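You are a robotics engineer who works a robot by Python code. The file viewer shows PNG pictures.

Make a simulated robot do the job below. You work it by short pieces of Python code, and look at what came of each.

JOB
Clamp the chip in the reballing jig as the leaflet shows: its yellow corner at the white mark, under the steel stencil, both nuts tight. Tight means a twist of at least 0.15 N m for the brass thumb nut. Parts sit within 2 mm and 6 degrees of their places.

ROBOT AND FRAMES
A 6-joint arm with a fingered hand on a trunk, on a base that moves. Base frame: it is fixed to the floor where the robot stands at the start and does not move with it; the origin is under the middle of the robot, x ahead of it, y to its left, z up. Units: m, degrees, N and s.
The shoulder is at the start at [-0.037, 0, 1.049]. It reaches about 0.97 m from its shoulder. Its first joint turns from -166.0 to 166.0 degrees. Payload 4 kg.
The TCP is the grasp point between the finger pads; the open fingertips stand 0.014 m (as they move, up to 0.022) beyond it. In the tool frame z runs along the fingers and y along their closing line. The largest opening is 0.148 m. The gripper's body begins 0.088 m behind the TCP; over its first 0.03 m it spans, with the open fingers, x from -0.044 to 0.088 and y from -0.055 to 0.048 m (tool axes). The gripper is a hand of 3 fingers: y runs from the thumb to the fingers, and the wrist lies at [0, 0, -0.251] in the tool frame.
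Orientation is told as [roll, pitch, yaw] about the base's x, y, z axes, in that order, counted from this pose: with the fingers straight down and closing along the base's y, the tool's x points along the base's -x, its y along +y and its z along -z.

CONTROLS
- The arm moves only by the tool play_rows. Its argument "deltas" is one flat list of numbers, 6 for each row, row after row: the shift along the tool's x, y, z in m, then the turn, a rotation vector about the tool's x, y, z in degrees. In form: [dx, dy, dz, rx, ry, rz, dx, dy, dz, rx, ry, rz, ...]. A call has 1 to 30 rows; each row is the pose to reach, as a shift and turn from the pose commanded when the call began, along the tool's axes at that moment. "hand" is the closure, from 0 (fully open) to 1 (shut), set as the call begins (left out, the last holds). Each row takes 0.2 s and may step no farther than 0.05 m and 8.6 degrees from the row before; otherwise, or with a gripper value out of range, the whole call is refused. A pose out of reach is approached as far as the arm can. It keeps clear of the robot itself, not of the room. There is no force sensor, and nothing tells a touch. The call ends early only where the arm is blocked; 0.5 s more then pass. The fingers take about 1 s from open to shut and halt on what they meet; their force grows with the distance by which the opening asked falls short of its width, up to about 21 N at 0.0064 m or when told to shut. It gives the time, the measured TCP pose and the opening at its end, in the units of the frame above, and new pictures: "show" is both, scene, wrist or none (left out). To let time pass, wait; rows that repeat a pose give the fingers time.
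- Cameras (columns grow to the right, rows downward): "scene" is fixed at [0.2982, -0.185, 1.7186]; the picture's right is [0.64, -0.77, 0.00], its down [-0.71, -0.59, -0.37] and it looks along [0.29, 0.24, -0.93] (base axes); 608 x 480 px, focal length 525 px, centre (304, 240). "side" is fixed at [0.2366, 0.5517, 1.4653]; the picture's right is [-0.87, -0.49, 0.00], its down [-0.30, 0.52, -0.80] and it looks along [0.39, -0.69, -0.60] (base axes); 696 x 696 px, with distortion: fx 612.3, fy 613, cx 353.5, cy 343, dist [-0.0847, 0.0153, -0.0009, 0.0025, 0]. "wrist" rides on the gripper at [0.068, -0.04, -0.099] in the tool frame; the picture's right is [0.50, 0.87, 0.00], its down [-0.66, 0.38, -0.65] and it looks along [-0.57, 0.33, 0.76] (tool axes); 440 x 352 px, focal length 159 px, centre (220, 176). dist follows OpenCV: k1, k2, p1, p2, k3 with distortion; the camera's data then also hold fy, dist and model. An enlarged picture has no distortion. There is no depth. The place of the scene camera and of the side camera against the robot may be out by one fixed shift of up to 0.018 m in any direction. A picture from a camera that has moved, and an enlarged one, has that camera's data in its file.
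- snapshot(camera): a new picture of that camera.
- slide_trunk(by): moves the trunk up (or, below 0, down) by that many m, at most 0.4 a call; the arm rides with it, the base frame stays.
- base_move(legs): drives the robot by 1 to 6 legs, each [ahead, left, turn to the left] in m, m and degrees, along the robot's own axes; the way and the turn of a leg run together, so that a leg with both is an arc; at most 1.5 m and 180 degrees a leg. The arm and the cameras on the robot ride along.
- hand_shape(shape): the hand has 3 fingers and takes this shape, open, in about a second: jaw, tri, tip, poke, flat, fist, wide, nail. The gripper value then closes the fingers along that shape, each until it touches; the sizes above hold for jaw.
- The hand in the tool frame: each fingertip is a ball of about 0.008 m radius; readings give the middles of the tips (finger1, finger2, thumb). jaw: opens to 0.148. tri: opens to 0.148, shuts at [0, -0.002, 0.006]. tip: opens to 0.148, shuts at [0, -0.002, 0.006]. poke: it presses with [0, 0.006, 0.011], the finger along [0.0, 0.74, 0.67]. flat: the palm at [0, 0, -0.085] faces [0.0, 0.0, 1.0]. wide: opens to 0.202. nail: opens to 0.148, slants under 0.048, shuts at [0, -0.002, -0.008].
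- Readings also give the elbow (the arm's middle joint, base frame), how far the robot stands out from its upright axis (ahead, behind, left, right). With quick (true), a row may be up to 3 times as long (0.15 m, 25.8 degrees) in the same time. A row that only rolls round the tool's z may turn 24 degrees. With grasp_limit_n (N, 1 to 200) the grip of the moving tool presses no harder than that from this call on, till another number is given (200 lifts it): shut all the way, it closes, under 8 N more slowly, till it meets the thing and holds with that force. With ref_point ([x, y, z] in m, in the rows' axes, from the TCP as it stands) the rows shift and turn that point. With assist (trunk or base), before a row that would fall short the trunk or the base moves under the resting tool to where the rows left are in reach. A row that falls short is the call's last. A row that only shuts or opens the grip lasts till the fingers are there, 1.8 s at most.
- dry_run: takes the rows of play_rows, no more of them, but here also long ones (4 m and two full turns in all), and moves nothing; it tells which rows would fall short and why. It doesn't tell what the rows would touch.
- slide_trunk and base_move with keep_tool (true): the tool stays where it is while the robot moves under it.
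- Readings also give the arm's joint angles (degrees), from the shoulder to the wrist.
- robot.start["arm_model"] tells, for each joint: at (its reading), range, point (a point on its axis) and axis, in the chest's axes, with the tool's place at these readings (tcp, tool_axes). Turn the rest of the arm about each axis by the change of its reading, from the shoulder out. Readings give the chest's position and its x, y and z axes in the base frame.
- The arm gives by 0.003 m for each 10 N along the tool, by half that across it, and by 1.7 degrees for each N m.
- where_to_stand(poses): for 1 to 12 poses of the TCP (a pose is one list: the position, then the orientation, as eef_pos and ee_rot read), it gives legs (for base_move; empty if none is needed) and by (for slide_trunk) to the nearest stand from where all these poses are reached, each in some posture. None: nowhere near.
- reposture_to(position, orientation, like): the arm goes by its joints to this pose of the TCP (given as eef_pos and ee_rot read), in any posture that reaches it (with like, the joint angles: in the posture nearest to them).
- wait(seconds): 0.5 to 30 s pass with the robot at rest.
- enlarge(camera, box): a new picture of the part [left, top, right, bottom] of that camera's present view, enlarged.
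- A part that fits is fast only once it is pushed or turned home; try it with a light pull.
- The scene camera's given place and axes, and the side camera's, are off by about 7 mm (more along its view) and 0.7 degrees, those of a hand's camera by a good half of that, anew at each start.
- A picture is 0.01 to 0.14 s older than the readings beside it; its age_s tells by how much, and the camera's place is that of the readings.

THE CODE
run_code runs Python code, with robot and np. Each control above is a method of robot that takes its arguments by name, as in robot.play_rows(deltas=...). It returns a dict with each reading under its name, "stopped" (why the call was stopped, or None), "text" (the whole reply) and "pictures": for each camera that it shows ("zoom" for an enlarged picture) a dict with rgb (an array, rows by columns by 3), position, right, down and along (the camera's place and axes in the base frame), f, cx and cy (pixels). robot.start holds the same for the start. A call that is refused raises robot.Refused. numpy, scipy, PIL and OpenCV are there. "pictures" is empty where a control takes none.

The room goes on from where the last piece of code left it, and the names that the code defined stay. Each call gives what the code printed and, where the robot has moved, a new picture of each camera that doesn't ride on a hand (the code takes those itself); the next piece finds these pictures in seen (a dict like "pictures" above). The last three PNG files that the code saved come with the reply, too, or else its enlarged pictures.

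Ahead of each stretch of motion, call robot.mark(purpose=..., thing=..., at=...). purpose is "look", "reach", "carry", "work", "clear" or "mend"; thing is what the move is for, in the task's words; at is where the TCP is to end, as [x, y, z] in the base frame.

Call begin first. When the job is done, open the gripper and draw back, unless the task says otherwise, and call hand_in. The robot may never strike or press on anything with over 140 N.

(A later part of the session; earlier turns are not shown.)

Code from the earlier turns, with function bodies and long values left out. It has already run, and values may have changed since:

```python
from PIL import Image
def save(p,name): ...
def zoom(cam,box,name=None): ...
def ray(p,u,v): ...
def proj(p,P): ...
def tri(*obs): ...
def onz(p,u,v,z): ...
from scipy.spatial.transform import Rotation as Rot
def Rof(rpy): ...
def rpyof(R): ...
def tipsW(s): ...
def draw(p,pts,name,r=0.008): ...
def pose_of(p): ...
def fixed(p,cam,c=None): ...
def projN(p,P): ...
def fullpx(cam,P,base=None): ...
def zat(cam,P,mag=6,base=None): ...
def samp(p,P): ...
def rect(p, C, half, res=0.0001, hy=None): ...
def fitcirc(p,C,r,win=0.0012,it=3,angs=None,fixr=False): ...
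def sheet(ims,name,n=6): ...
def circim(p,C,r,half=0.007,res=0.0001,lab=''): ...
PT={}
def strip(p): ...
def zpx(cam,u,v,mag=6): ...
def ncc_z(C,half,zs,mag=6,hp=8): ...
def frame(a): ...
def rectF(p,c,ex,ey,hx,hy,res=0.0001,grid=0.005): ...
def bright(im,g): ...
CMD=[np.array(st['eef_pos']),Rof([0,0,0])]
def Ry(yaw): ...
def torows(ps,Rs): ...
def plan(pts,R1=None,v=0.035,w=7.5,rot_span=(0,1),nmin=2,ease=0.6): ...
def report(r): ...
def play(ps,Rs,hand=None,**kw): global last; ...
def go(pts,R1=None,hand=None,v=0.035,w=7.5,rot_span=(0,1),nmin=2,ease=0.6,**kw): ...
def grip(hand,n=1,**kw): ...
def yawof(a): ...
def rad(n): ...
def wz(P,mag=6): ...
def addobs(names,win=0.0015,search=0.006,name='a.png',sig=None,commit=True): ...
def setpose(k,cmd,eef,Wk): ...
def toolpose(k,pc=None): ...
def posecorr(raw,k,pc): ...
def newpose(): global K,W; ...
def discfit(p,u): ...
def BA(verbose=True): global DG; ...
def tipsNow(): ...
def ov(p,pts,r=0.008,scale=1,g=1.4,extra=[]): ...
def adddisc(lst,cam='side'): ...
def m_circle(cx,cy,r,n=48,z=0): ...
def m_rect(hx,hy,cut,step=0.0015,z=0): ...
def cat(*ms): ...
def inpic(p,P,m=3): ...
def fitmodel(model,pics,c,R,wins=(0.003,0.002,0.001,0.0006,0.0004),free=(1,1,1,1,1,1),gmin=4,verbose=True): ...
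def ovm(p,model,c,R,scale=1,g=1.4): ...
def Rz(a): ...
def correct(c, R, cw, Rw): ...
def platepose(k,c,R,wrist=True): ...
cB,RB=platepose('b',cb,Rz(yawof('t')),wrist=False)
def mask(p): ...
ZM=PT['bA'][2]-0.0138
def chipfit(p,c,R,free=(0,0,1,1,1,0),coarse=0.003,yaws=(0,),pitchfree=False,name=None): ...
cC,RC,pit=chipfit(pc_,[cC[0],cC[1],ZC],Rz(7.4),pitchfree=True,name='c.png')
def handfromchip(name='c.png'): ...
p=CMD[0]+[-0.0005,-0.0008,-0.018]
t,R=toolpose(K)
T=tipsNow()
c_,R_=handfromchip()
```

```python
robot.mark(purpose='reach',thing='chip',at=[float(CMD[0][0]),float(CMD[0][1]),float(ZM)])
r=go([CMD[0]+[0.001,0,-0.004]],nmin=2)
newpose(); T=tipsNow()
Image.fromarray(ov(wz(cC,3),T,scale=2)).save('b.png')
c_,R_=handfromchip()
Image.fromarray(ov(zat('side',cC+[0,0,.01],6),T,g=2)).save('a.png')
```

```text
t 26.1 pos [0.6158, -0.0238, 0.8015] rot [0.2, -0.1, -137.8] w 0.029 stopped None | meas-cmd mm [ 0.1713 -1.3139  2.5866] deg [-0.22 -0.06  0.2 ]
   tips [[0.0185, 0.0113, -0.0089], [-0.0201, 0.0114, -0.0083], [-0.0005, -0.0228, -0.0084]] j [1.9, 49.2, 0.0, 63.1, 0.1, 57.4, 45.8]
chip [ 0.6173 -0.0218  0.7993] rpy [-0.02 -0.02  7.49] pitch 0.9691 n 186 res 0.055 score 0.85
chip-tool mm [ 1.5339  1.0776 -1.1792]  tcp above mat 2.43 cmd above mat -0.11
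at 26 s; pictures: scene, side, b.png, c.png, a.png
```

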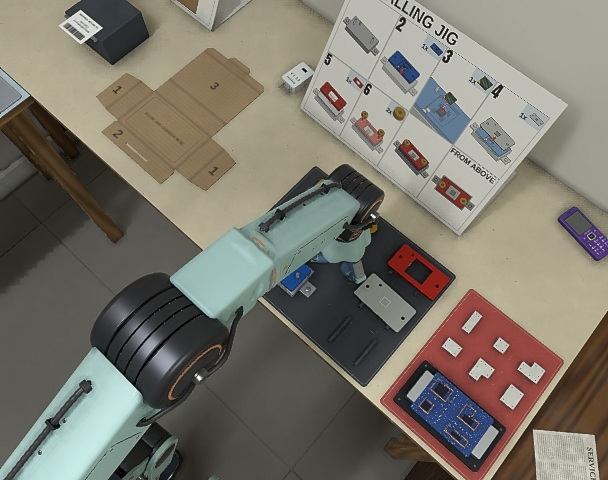

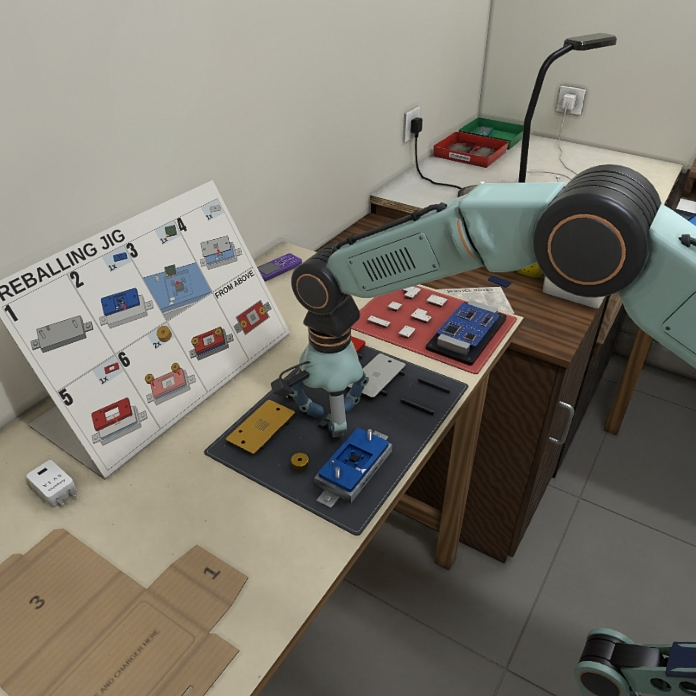

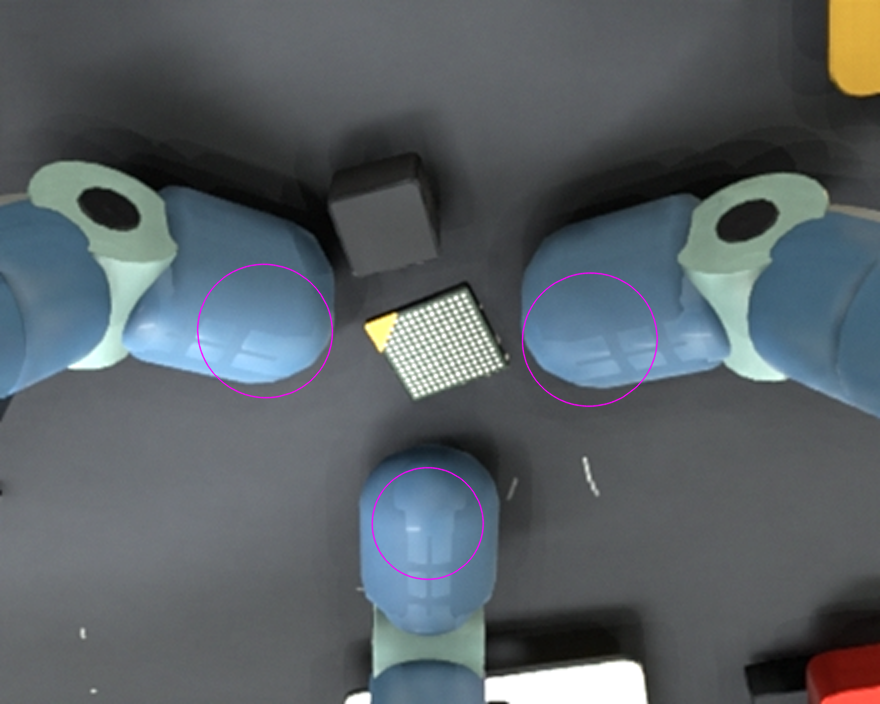

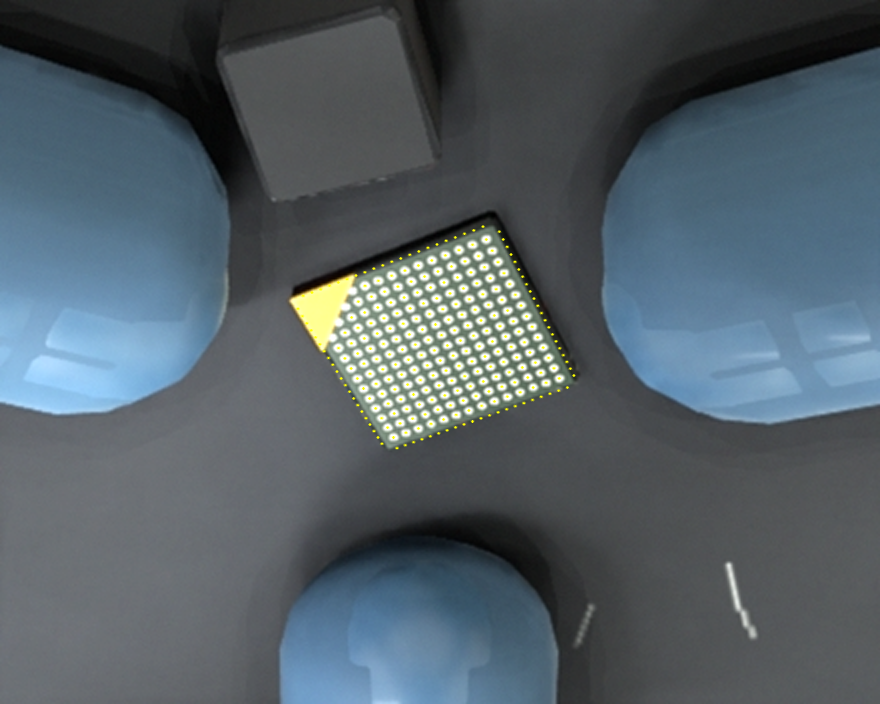

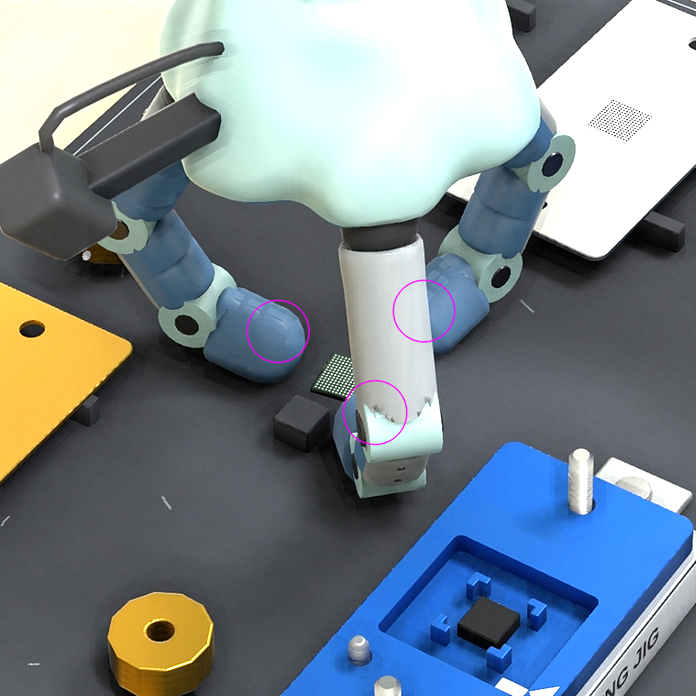

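```python
t,R=toolpose(K); h0=t[2]-c_[2]
r=go([CMD[0]+[0,0,-0.0015]],nmin=1)
newpose(); c_,R_=handfromchip(); t,R=toolpose(K); h1=t[2]-c_[2]; print('sank',(h0-h1)*1e3)
if h0-h1<0.0008:
    r=grip(1.0,grasp_limit_n=5)
    newpose()
T=tipsNow()
Image.fromarray(ov(zat('side',cC+[0,0,.01],6),T)).save('a.png')
Image.fromarray(ov(wz(cC,3),T,scale=2)).save('b.png')
Image.fromarray(ov(wz(cC,6),[],scale=2,g=1.8)).save('c.png')
```

```text
t 26.5 pos [0.6157, -0.0238, 0.801] rot [0.2, -0.1, -137.8] w 0.0306 stopped None | meas-cmd mm [ 0.0713 -1.3139  3.5866] deg [-0.22 -0.06  0.2 ]
   tips [[0.0192, 0.0108, -0.0093], [-0.0197, 0.0111, -0.0086], [-0.0002, -0.0225, -0.0088]] j [1.9, 49.2, 0.0, 63.1, 0.1, 57.3, 45.8]
chip [ 0.6174 -0.0219  0.799 ] rpy [ 0.02 -0.    7.48] pitch 0.9691 n 186 res 0.049 score 0.83
chip-tool mm [ 1.6277  1.0181 -0.6757]  tcp above mat 1.93 cmd above mat -1.61
sank 0.503520825921866
t 27.2 pos [0.6157, -0.0236, 0.8014] rot [0.2, -0.1, -137.8] w 0.018 stopped None | meas-cmd mm [ 0.0713 -1.1139  3.9866] deg [-0.22 -0.06  0.2 ]
   tips [[0.0142, 0.0084, -0.0082], [-0.0142, 0.0082, -0.008], [0.0, -0.016, -0.0083]] j [1.9, 49.2, 0.0, 63.0, 0.2, 57.4, 45.8]
at 27 s; pictures: scene, side, a.png, b.png, c.png
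```

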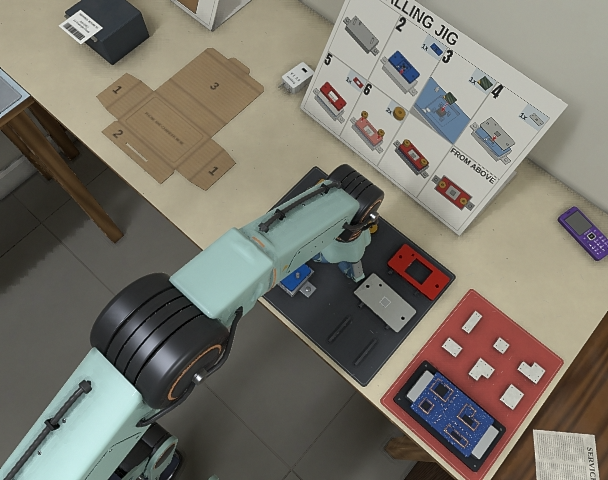

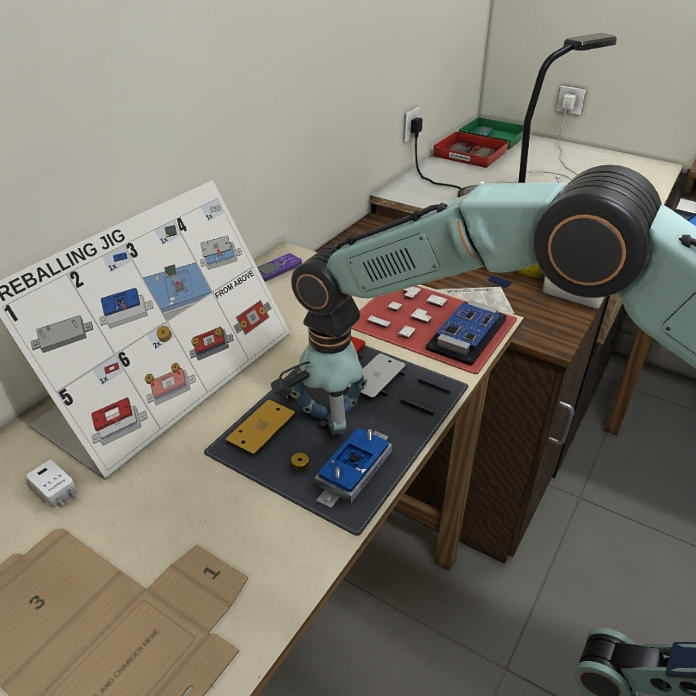

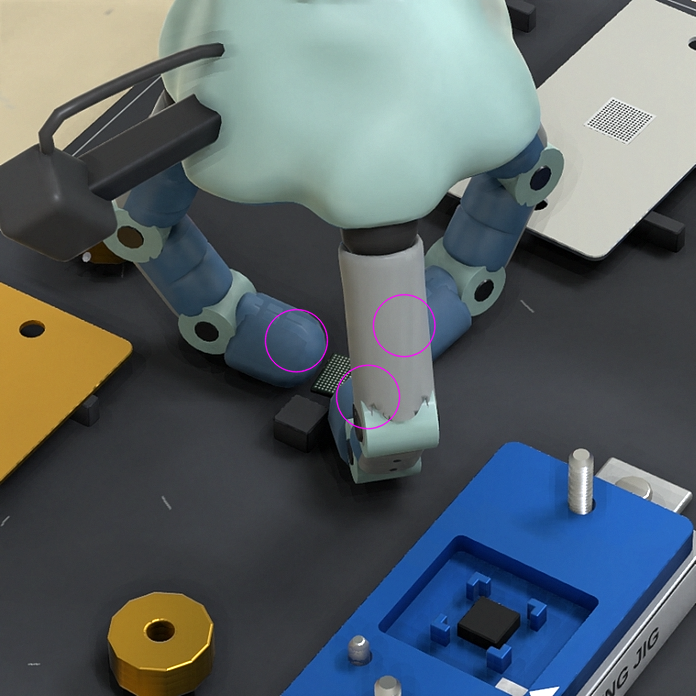

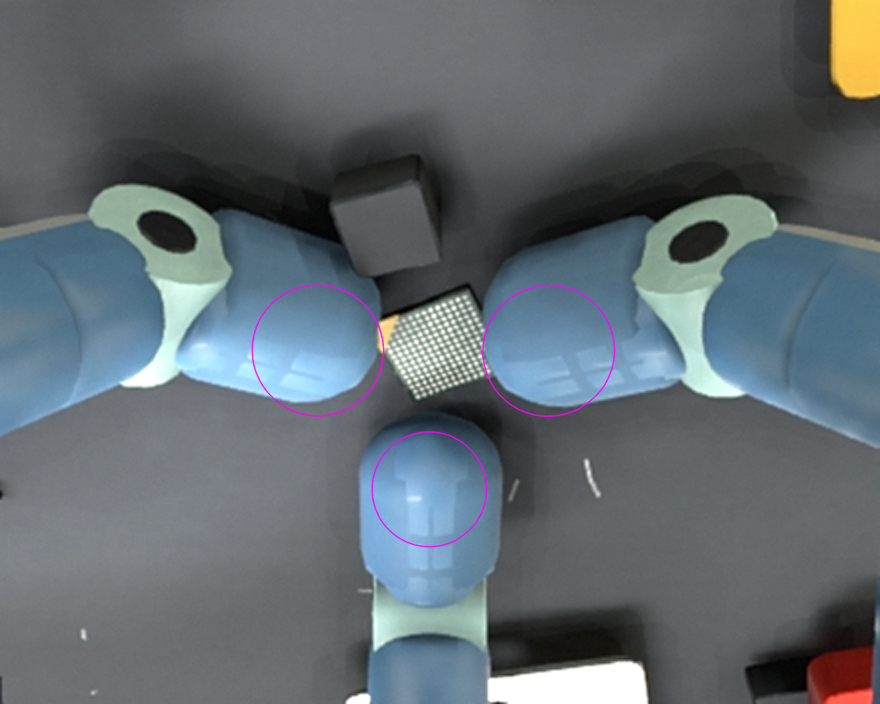

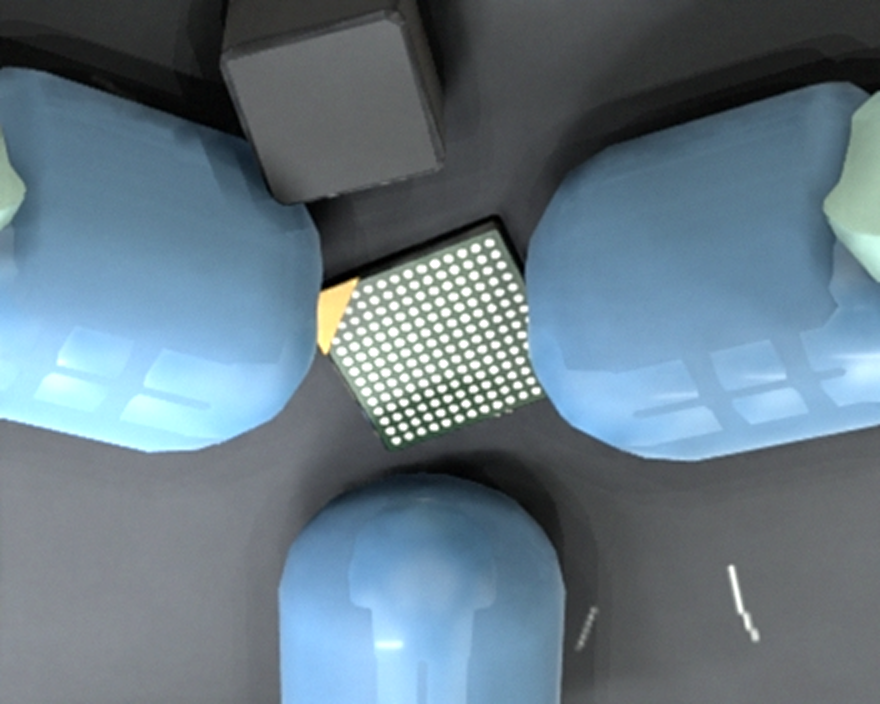

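```python
newpose(); print(robot.dry_run(deltas=[0]*6)['text']); c_,R_=handfromchip()
robot.mark(purpose='carry',thing='chip',at=[float(cB[0]),float(cB[1]),0.824])
p0=CMD[0].copy(); ps=[p0+[0,0,d] for d in(.004,.010,.018,.024)]
r=play(ps,[CMD[1]]*len(ps))
newpose(); t,R=toolpose(K)
Image.fromarray(ov(zat('side',cC+[0,0,.02],6),[])).save('a.png')
Image.fromarray(ov(wz(t,3),[],scale=2)).save('b.png')
c_,R_,_=chipfit(wz(t),t+[.0016,.001,-.001],RC,free=(1,1,1,1,1,1),name='c.png',yaws=range(-9,10,3),coarse=.004); print((c_-t)*1e3)
```

```text
every row is in reach
fingertips at the last pose, as now bent (base frame): [[0.632, -0.019, 0.807], [0.611, -0.038, 0.807], [0.605, -0.01, 0.807]]
chip [ 0.6174 -0.0219  0.7988] rpy [ 0.01 -0.01  7.46] pitch 0.9691 n 176 res 0.053 score 0.8
chip-tool mm [ 1.6642  0.7939 -1.1124]  tcp above mat 2.36 cmd above mat -1.61
t 28.5 pos [0.6163, -0.0225, 0.8225] rot [0.2, -0.1, -137.8] w 0.0124 stopped None | meas-cmd mm [ 0.6713 -0.0139  1.0866] deg [-0.22 -0.06  0.2 ]
   tips [[0.0122, 0.0072, -0.008], [-0.0131, 0.0067, -0.0084], [-0.0002, -0.0156, -0.0082]] j [1.9, 47.4, 0.0, 62.8, 0.2, 59.5, 45.7]
chip [ 0.6174 -0.0218  0.8206] rpy [-0.46 -0.55 12.54] pitch 0.9691 n 142 res 0.061 score 0.67
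[ 1.1848  0.2482 -1.3754]
at 28 s; pictures: scene, side, a.png, b.png, c.png
```

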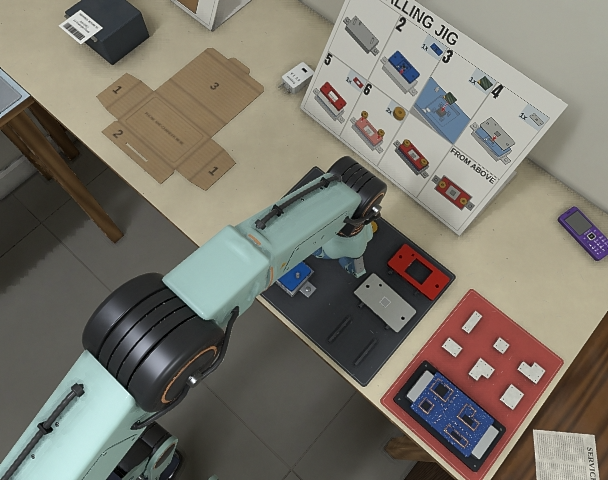

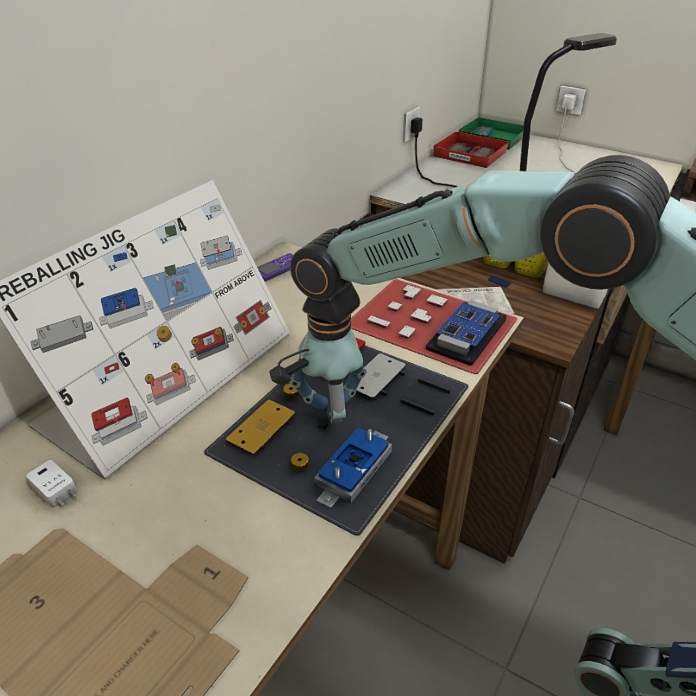

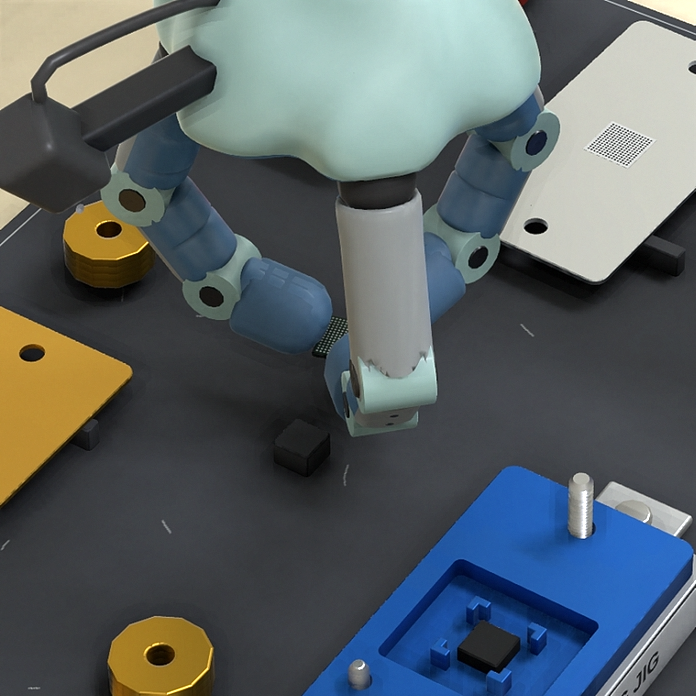

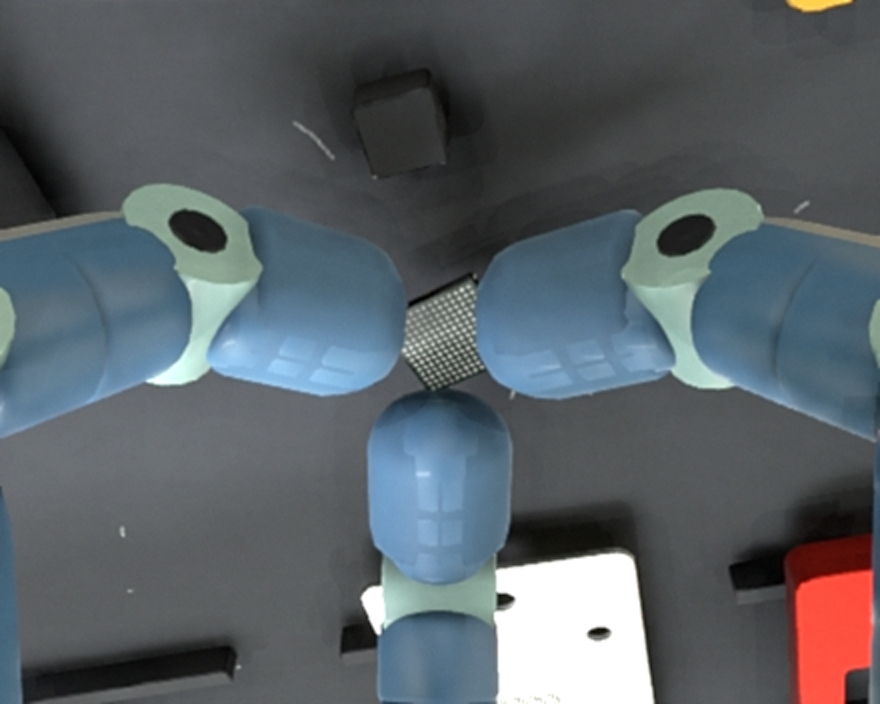

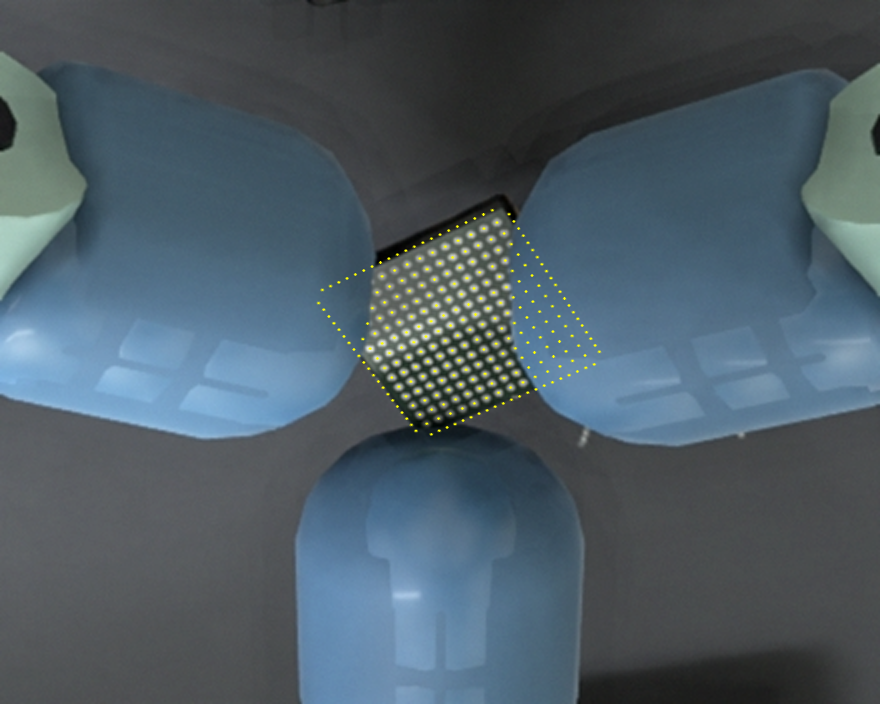

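```python
cB,RB=platepose('b',cB,RB,wrist=False)
inh_c=R.T@(c_-t); inh_R=R.T@R_
Rw=Rz(Rot.from_matrix(RB).as_euler('xyz',degrees=True)[2]); Rt=Rw@inh_R.T
cw=cB+[0,0,0.00125+0.007]; tgt=cw-Rt@inh_c; print(tgt,rpyof(Rt))
p0=CMD[0].copy()
r=go([p0+[-0.004,0.004,0.018],[0.585,0.008,0.853],[tgt[0]+.004,tgt[1]-.003,0.851],[tgt[0],tgt[1],0.842],tgt],Rt,v=0.016,rot_span=(0.1,0.8))
newpose(); t,R=toolpose(K)
Image.fromarray(ov(zat('side',cB+[0,0,.02],6),[])).save('a.png')
Image.fromarray(ov(wz(t,2.5),[],scale=2)).save('b.png')
c_,R_,_=chipfit(wz(t),t+R@inh_c,R@inh_R,free=(1,1,1,1,1,1),name='c.png',yaws=(-2,0,2),coarse=.0005); print(R.T@(c_-t)*1e3,inh_c*1e3)
```

```text
fit [0.5353 0.0489 0.8219] rpy [ 0.11  0.04 -2.51] med res [(406, np.float64(0.077)), (125, np.float64(0.07))]
  hole-stud tA [ -0.058   -0.1605 -16.7352]
  hole-stud tB [ -0.3512  -0.3491 -16.9104]
[0.5341 0.049  0.8316] [  -0.5735   -0.3391 -152.8529]
t 31.4 pos [0.535, 0.0493, 0.8334] rot [-0.5, -0.2, -153.0] w 0.0124 stopped None | meas-cmd mm [0.8961 0.3028 1.8498] deg [-0.   -0.16 -0.15]
   tips [[0.0122, 0.0072, -0.008], [-0.0131, 0.0067, -0.0084], [-0.0002, -0.0156, -0.0082]] j [-5.0, 34.9, 0.0, 86.7, -0.7, 48.5, 68.4]
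chip [0.5354 0.0494 0.8308] rpy [-0.09 -0.31 -2.56] pitch 0.9691 n 139 res 0.071 score 0.76
[1.0195 0.5947 1.3936] [1.0467 0.6094 1.3748]
at 31 s; pictures: scene, side, a.png, b.png, c.png
```

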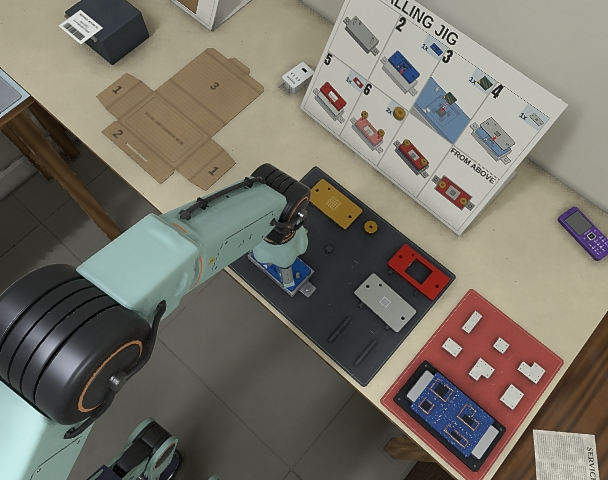

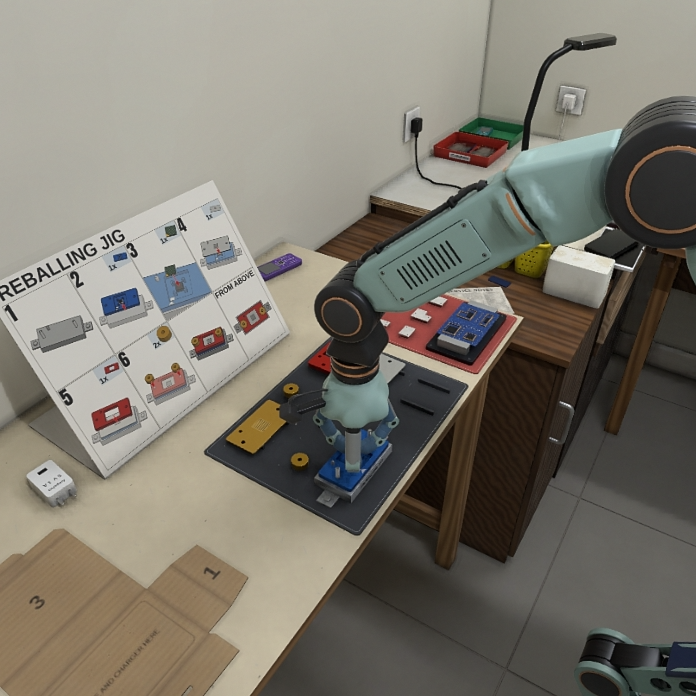

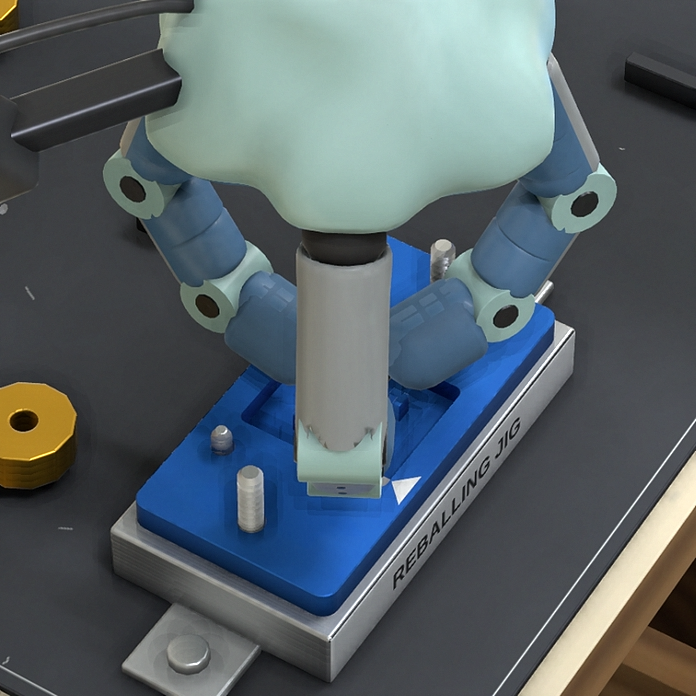

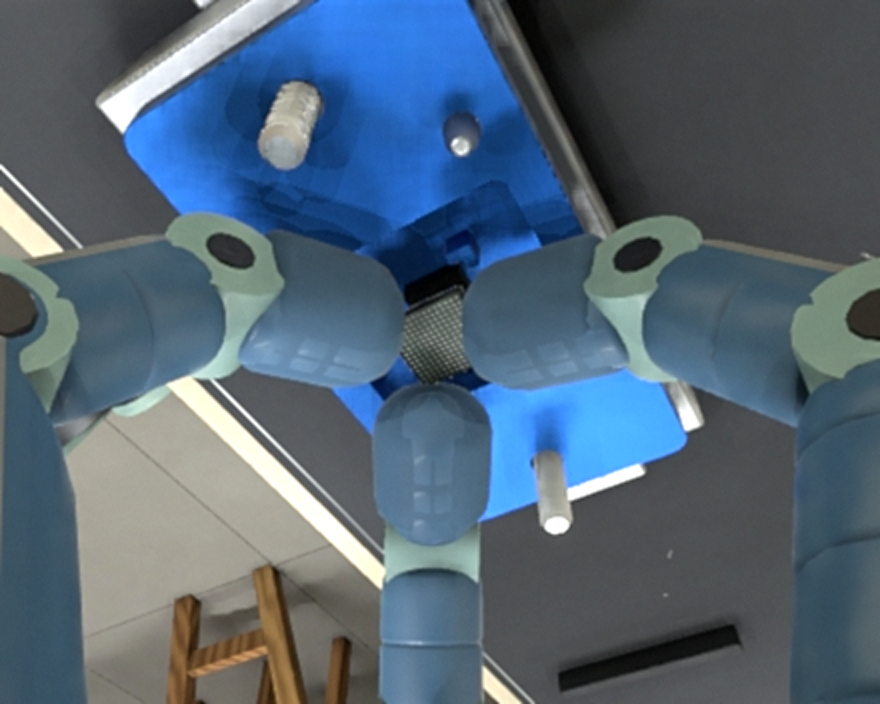

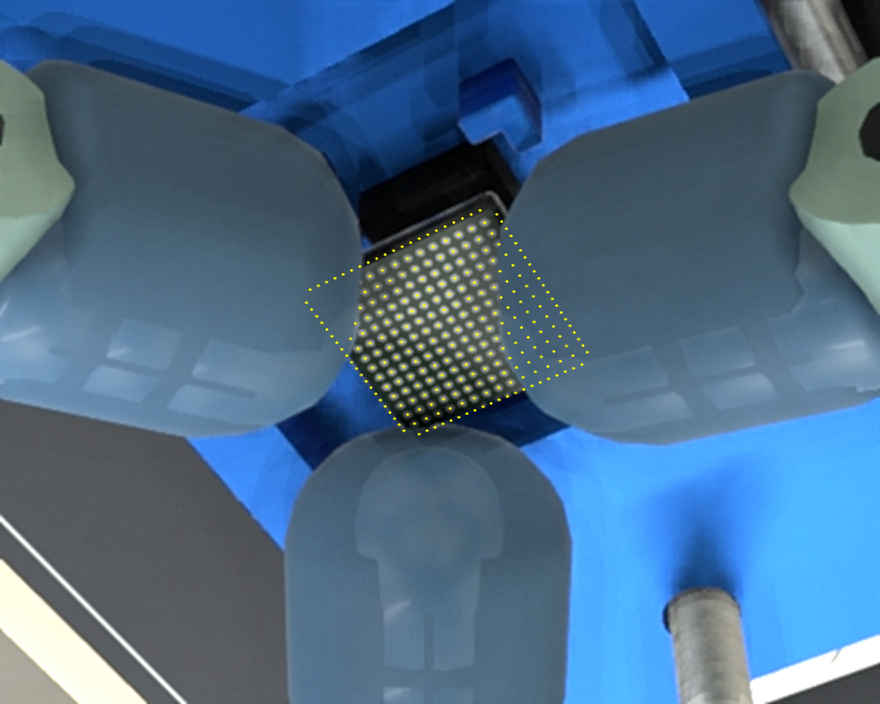

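```python
OUT=m_rect(.027,.052,.005,step=.001); POCK=m_rect(.02,.018,.002,step=.001)
def visible_blue(p,model,c,R,side):
    P,N=model; ok=np.ones(len(P),bool)
    for d in(-.0012,.0012):
        Q=c+(P+N*d)@R.T; col=samp(p,Q); ok&=inpic(p,Q)
        fing=(col[:,0]>0.42*col[:,2])&(col[:,2]-col[:,0]>12)|(col[:,1]>col[:,2]+3)&(col[:,1]>col[:,0]+10)
        ok&=~fing
        if d*side>0: ok&=(col[:,0]<0.35*col[:,2])
    return P[ok],N[ok]
def nestfit(c,R,name='a.png'):
    p2=wz(c,2)
    m=cat(visible_blue(p2,OUT,c,R,-1),visible_blue(p2,POCK,c,R,1))
    wp=[wz(c+R@np.array([x,y,0]),5) for x,y in((0.015,.04),(-.015,.04),(.015,0.01),(0,-.035))]
    c,R=fitmodel(m,wp,c,R,wins=(.0012,.0007,.0004),gmin=2)
    Image.fromarray(ovm(p2,m,c,R,2)).save(name); return c,R
cN,RN=nestfit(cB,RB)
d=RN.T@(c_-cN); print('chip in nest frame mm',d*1e3,'rpy',Rot.from_matrix(RN.T@R_).as_euler('xyz',degrees=True))
o=addobs(['tA','tB'],search=0.002,commit=False,name='b.png')
p=wz(cN+RN@np.array([.006,.006,0]))
Image.fromarray(bright(rectF(p,cN+[0,0,-.0004],RN[:,0],RN[:,1],.022,.022,0.00005,grid=.002*2),2.0)).save('c.png')
```

```text
fit [0.5362 0.0494 0.8243] rpy [-1.02 -3.95 -1.84] med res [(102, np.float64(0.04)), (59, np.float64(0.031)), (77, np.float64(0.075)), (31, np.float64(0.037))]
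chip in nest frame mm [-0.3564 -0.1525  6.5383] rpy [ 0.883   3.6563 -0.6592]
tA [ 0.4569 -0.7597  0.    ] 2.3 0.057
tB [ 0.3782 -0.3774  0.    ] 2.06 0.017
at 31 s; pictures: a.png, b.png, c.png
```

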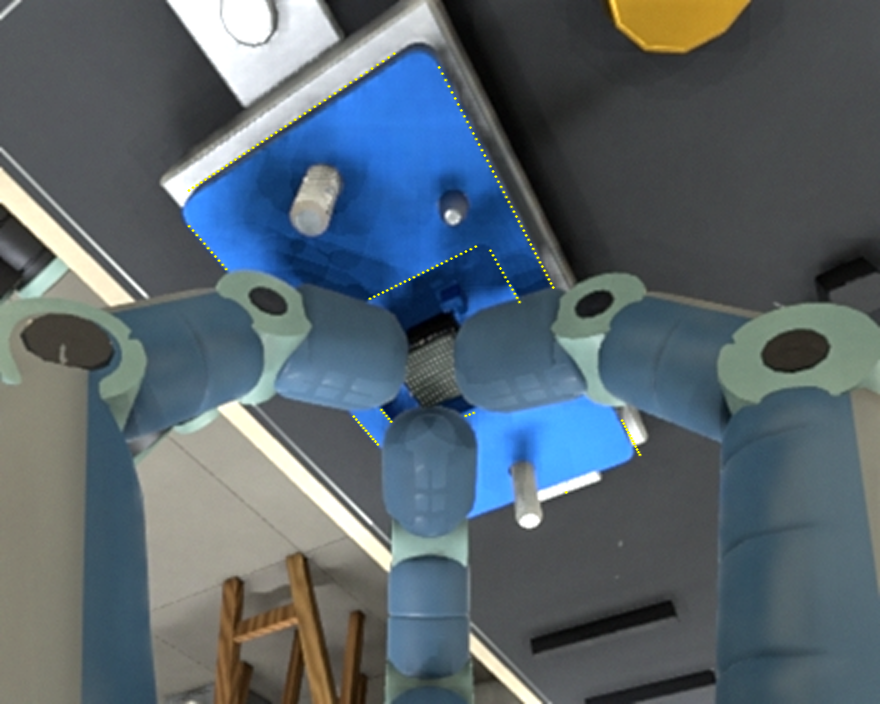

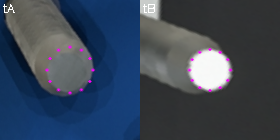

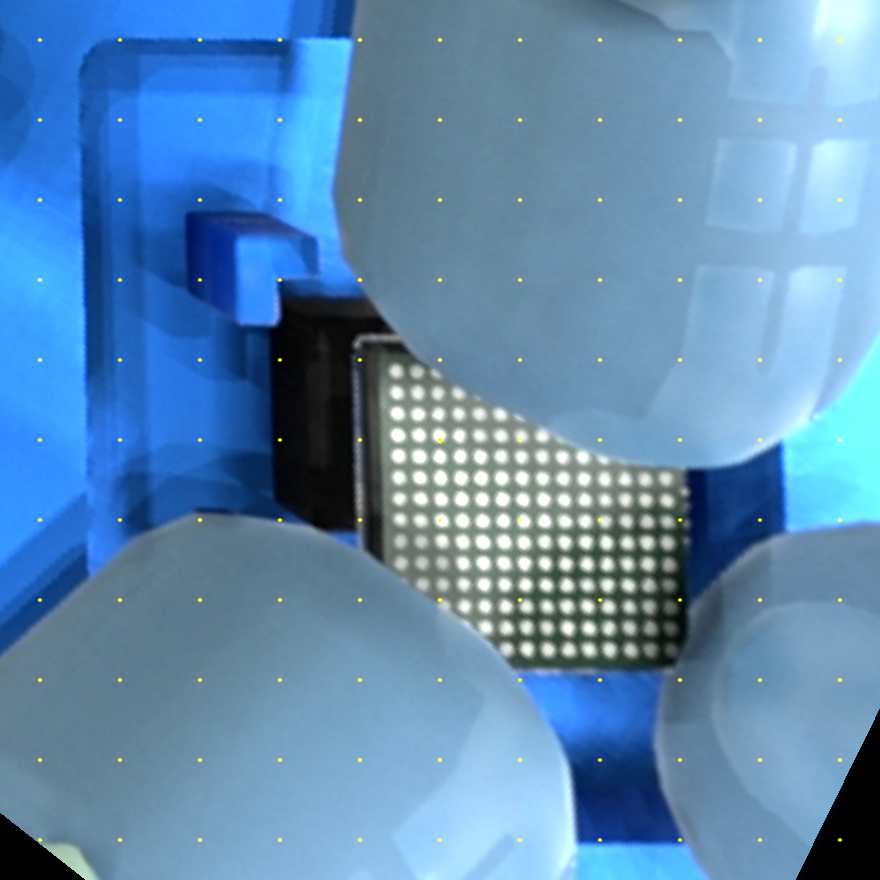

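```python
RB=Rz(-2.4); cB=np.array([cB[0],cB[1],PT['tA'][2]-0.0172])
def nestfit(c,R,name='a.png',wins=(.0009,.0006,.0004,.0003)):
    p2=wz(c,2); Rc=p2['position']
    mo=visible_blue(p2,OUT,c,R,-1); far=((mo[1]@R.T)*(Rc-(c+mo[0]@R.T))).sum(1)<0
    ct,_,_=frame('t'); off=RB.T@(ct-cB)
    m=cat((mo[0][far],mo[1][far]),visible_blue(p2,POCK,c,R,1),m_circle(off[0],off[1]+.042,.002,40,off[2]),m_circle(off[0],off[1]-.042,.002,40,off[2]))
    wp=[wz(c+R@np.array([x,y,0]),5) for x,y in((0.015,.04),(-.015,.04),(.015,0.01),(0,-.035))]
    c,R=fitmodel(m,wp,c,R,wins=wins,gmin=1.5,free=(0,0,1,1,1,1))
    Image.fromarray(ovm(p2,m,c,R,2)).save(name); return c,R
cN,RN=nestfit(cB+[.0004,-.0004,0],RB)
d=RN.T@(c_-cN); print('chip in nest frame mm',d*1e3,'rpy',Rot.from_matrix(RN.T@R_).as_euler('xyz',degrees=True))
p=wz(cN,2.3)
Image.fromarray(bright(rectF(p,cN,RN[:,0],RN[:,1],.032,.058,0.0001),1.5)).save('b.png')
p=wz(cN+RN@np.array([.006,.006,0]))
Image.fromarray(bright(rectF(p,cN+[0,0,-.0004],RN[:,0],RN[:,1],.022,.022,0.00005,grid=.002),2.0)).save('c.png')
```

```text
fit [0.5353 0.0479 0.821 ] rpy [ 0.    0.   -2.25] med res [(65, np.float64(0.052)), (67, np.float64(0.088)), (62, np.float64(0.052)), (50, np.float64(0.052))]
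chip in nest frame mm [-0.0062  1.4763  9.8071] rpy [-0.089  -0.3073 -0.3095]
at 31 s; pictures: a.png, b.png, c.png
```

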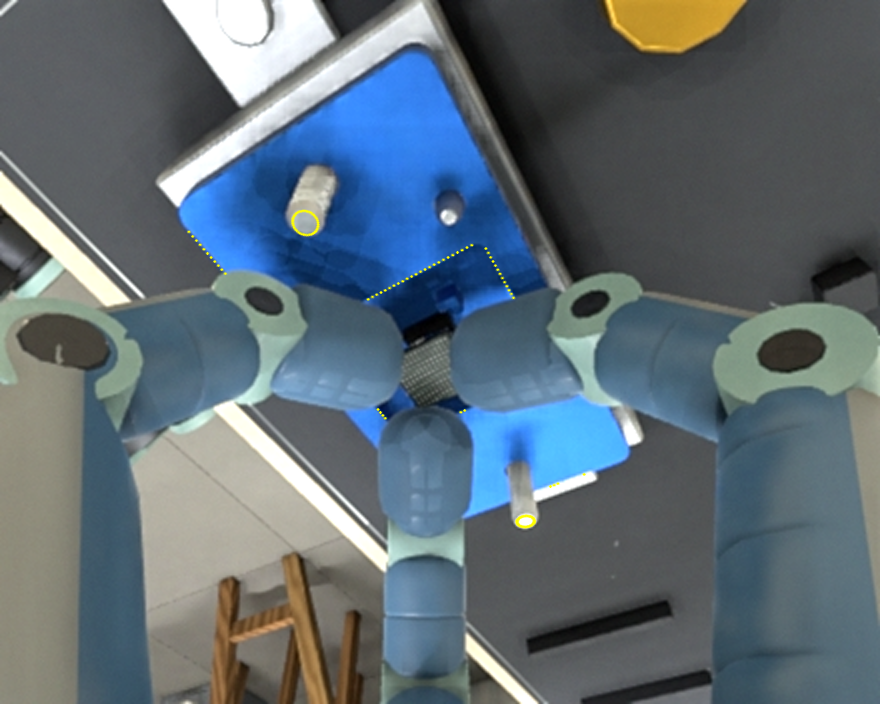

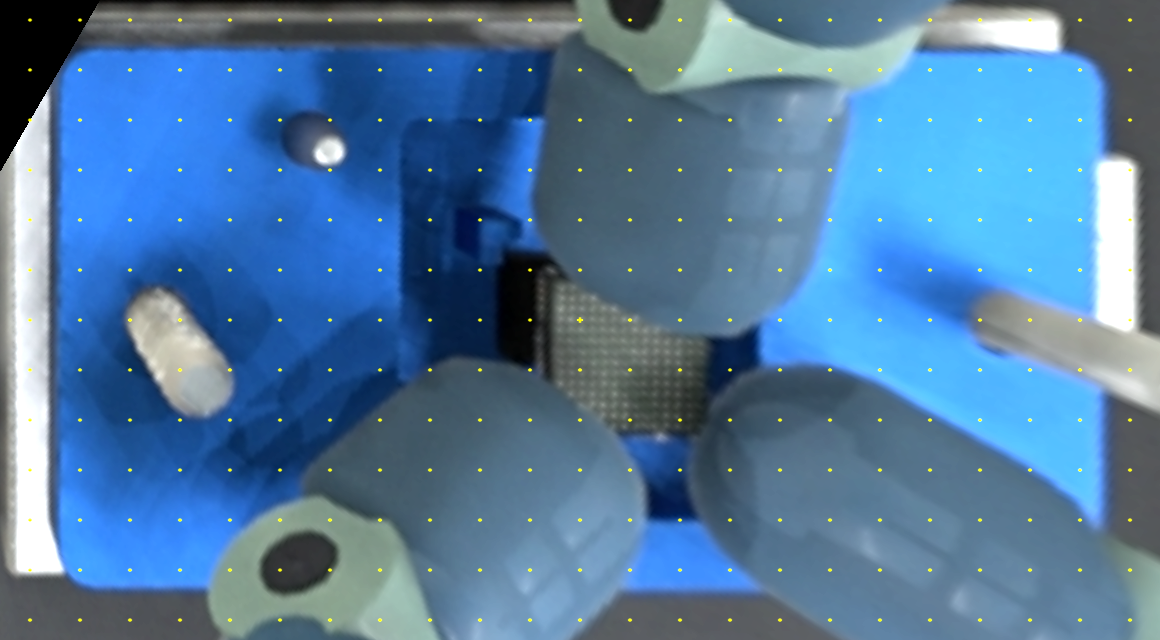

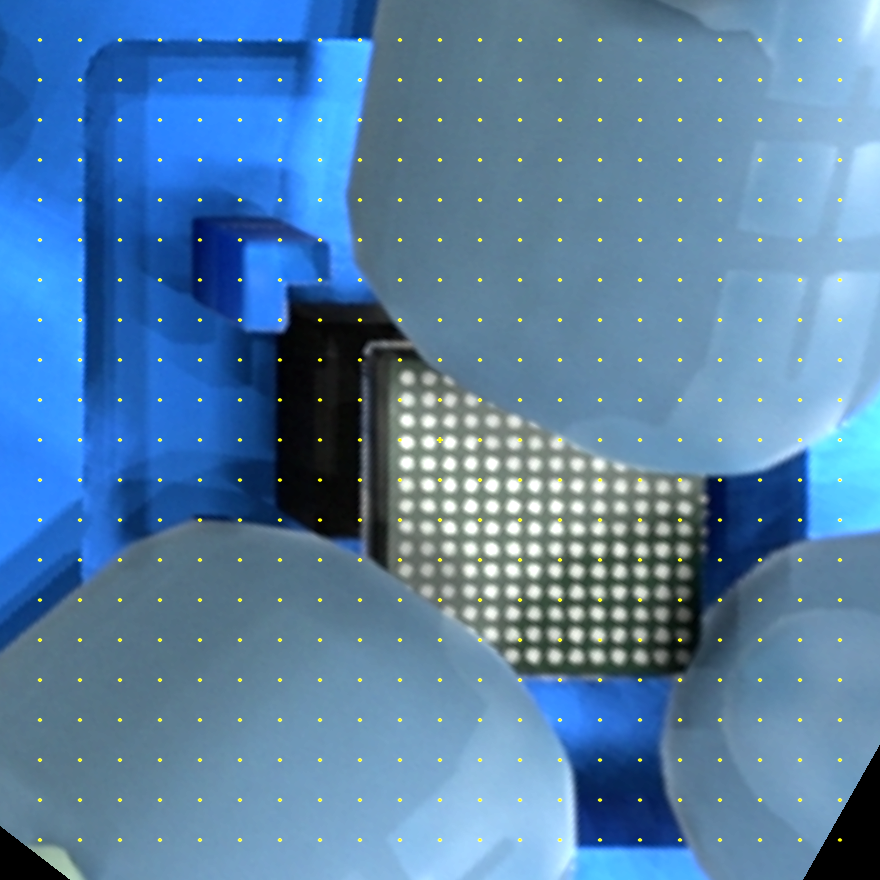

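```python
def chip_vs_nest(dz_guess):
    global c_,R_,cN,RN,t,R
    newpose(); t,R=toolpose(K)
    c_,R_,_=chipfit(wz(t),t+R@inh_c,R@inh_R,free=(1,1,1,1,1,1),coarse=.0004); print('in hand',R.T@(c_-t)*1e3)
    cN,RN=nestfit(cN,RN,wins=(.0015,.001,.0006,.0004,.0003))
    d=RN.T@(c_-cN); print('chip in nest frame mm',d*1e3,'rpy',Rot.from_matrix(RN.T@R_).as_euler('xyz',degrees=True))
    p=wz(cN+RN@np.array([.003,.003,0]))
    Image.fromarray(bright(rectF(p,cN+[0,0,-.0004],RN[:,0],RN[:,1],.021,.021,0.00005,grid=.002),2.2)).save('c.png')
    return d
p,Rn=correct(c_,R_,cN+[0,0,.0025],RN); print((p-CMD[0])*1e3,rpyof(Rn))
r=go([p],Rn,v=0.004)
d=chip_vs_nest(0)
```

```text
[-0.0455 -1.4837 -7.301 ] [  -0.8031   -0.5619 -152.5413]
t 32.1 pos [0.533, 0.0477, 0.8255] rot [-0.9, -0.7, -152.6] w 0.0124 stopped None | meas-cmd mm [-1.0584  0.1866  1.2507] deg [ 0.02  0.17 -0.06]
   tips [[0.0122, 0.0072, -0.008], [-0.0131, 0.0067, -0.0084], [-0.0002, -0.0156, -0.0082]] j [-4.7, 35.9, 0.0, 86.2, -0.5, 48.5, 67.5]
chip [0.5348 0.0477 0.8231] rpy [-0.07  0.46 -2.28] pitch 0.9691 n 141 res 0.067 score 0.77
in hand [1.0349 0.6194 1.3715]
fit [0.5349 0.0483 0.8218] rpy [ 0.    0.   -2.32] med res [(66, np.float64(0.089)), (50, np.float64(0.086)), (39, np.float64(0.056)), (57, np.float64(0.055))]
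chip in nest frame mm [-0.0539 -0.638   1.3257] rpy [-0.0747  0.4574  0.0378]
at 32 s; pictures: scene, side, a.png, c.png
```

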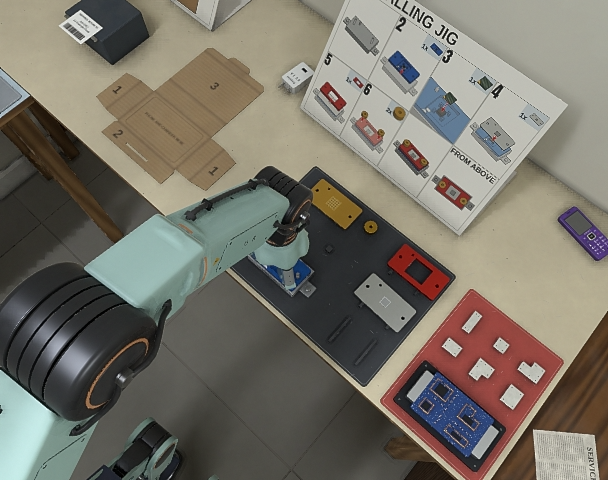

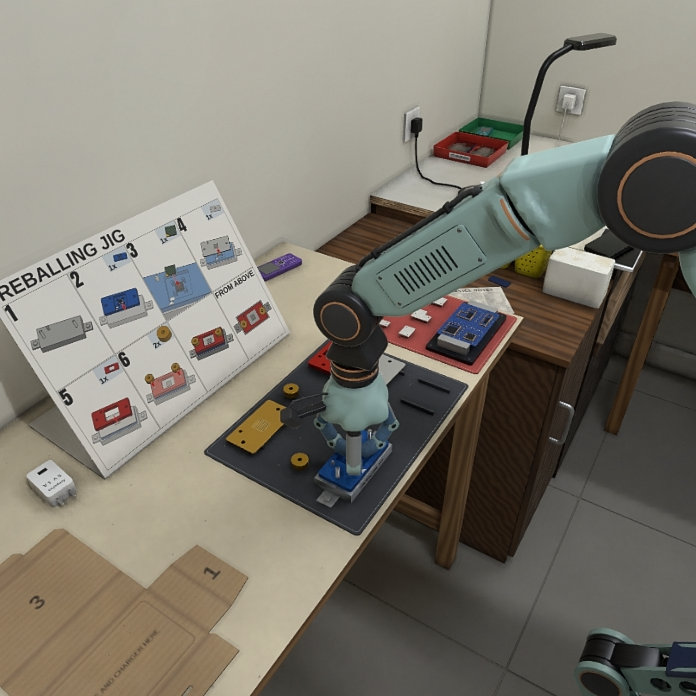

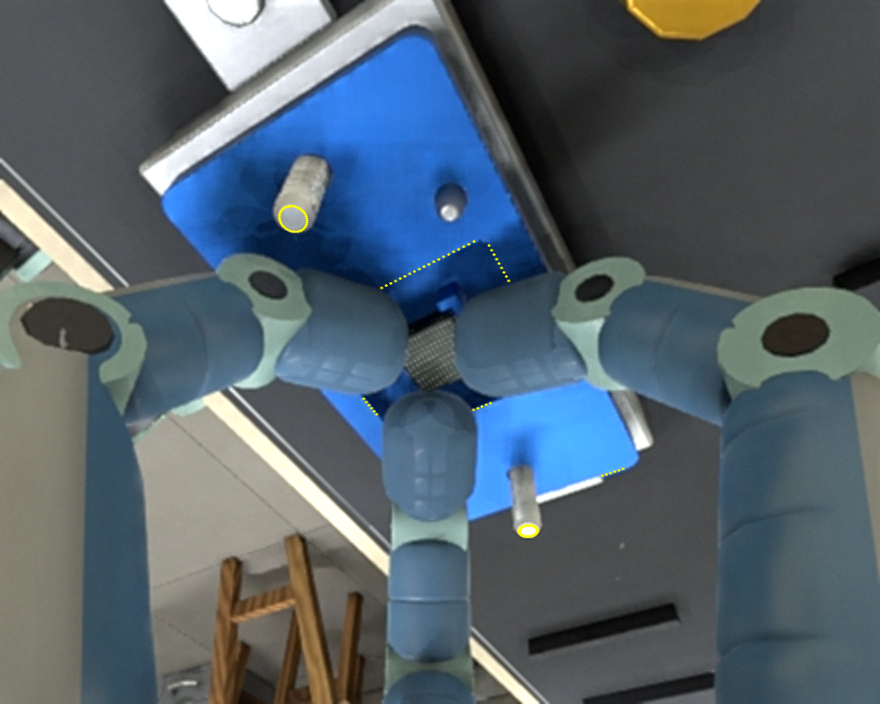

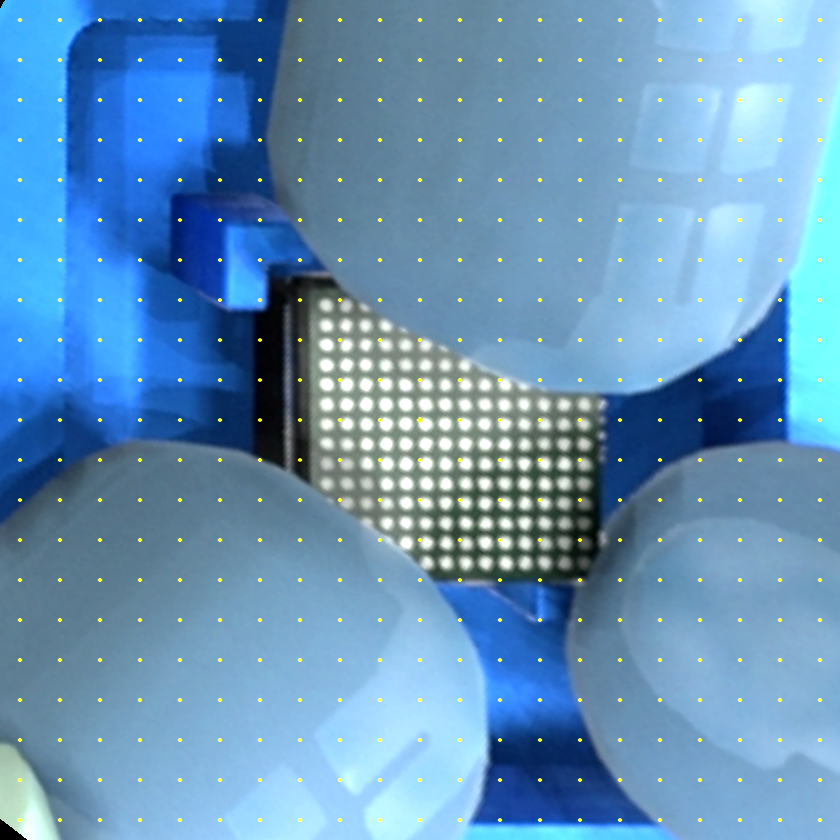

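```python
r=go([CMD[0]+RN@np.array([0,.00045,-.0012])],nmin=2)
d=chip_vs_nest(0)
```

```text
t 32.8 pos [0.5348, 0.0484, 0.8248] rot [-0.6, -0.7, -152.7] w 0.0124 stopped None | meas-cmd mm [0.7234 0.4369 1.7507] deg [-0.24  0.03 -0.16]
   tips [[0.0122, 0.0072, -0.008], [-0.0131, 0.0067, -0.0084], [-0.0002, -0.0156, -0.0082]] j [-4.7, 36.0, 0.0, 86.1, -0.5, 48.4, 67.6]
chip [0.5356 0.048  0.8225] rpy [-0.13  0.27 -2.51] pitch 0.9691 n 138 res 0.072 score 0.76
in hand [1.0092 0.6616 1.3127]
fit [0.535  0.0487 0.821 ] rpy [ 0.    0.   -2.33] med res [(66, np.float64(0.044)), (57, np.float64(0.127)), (55, np.float64(0.041)), (71, np.float64(0.043))]
chip in nest frame mm [ 0.618  -0.6524  1.4997] rpy [-0.1327  0.2711 -0.1848]
at 33 s; pictures: scene, side, a.png, c.png
```

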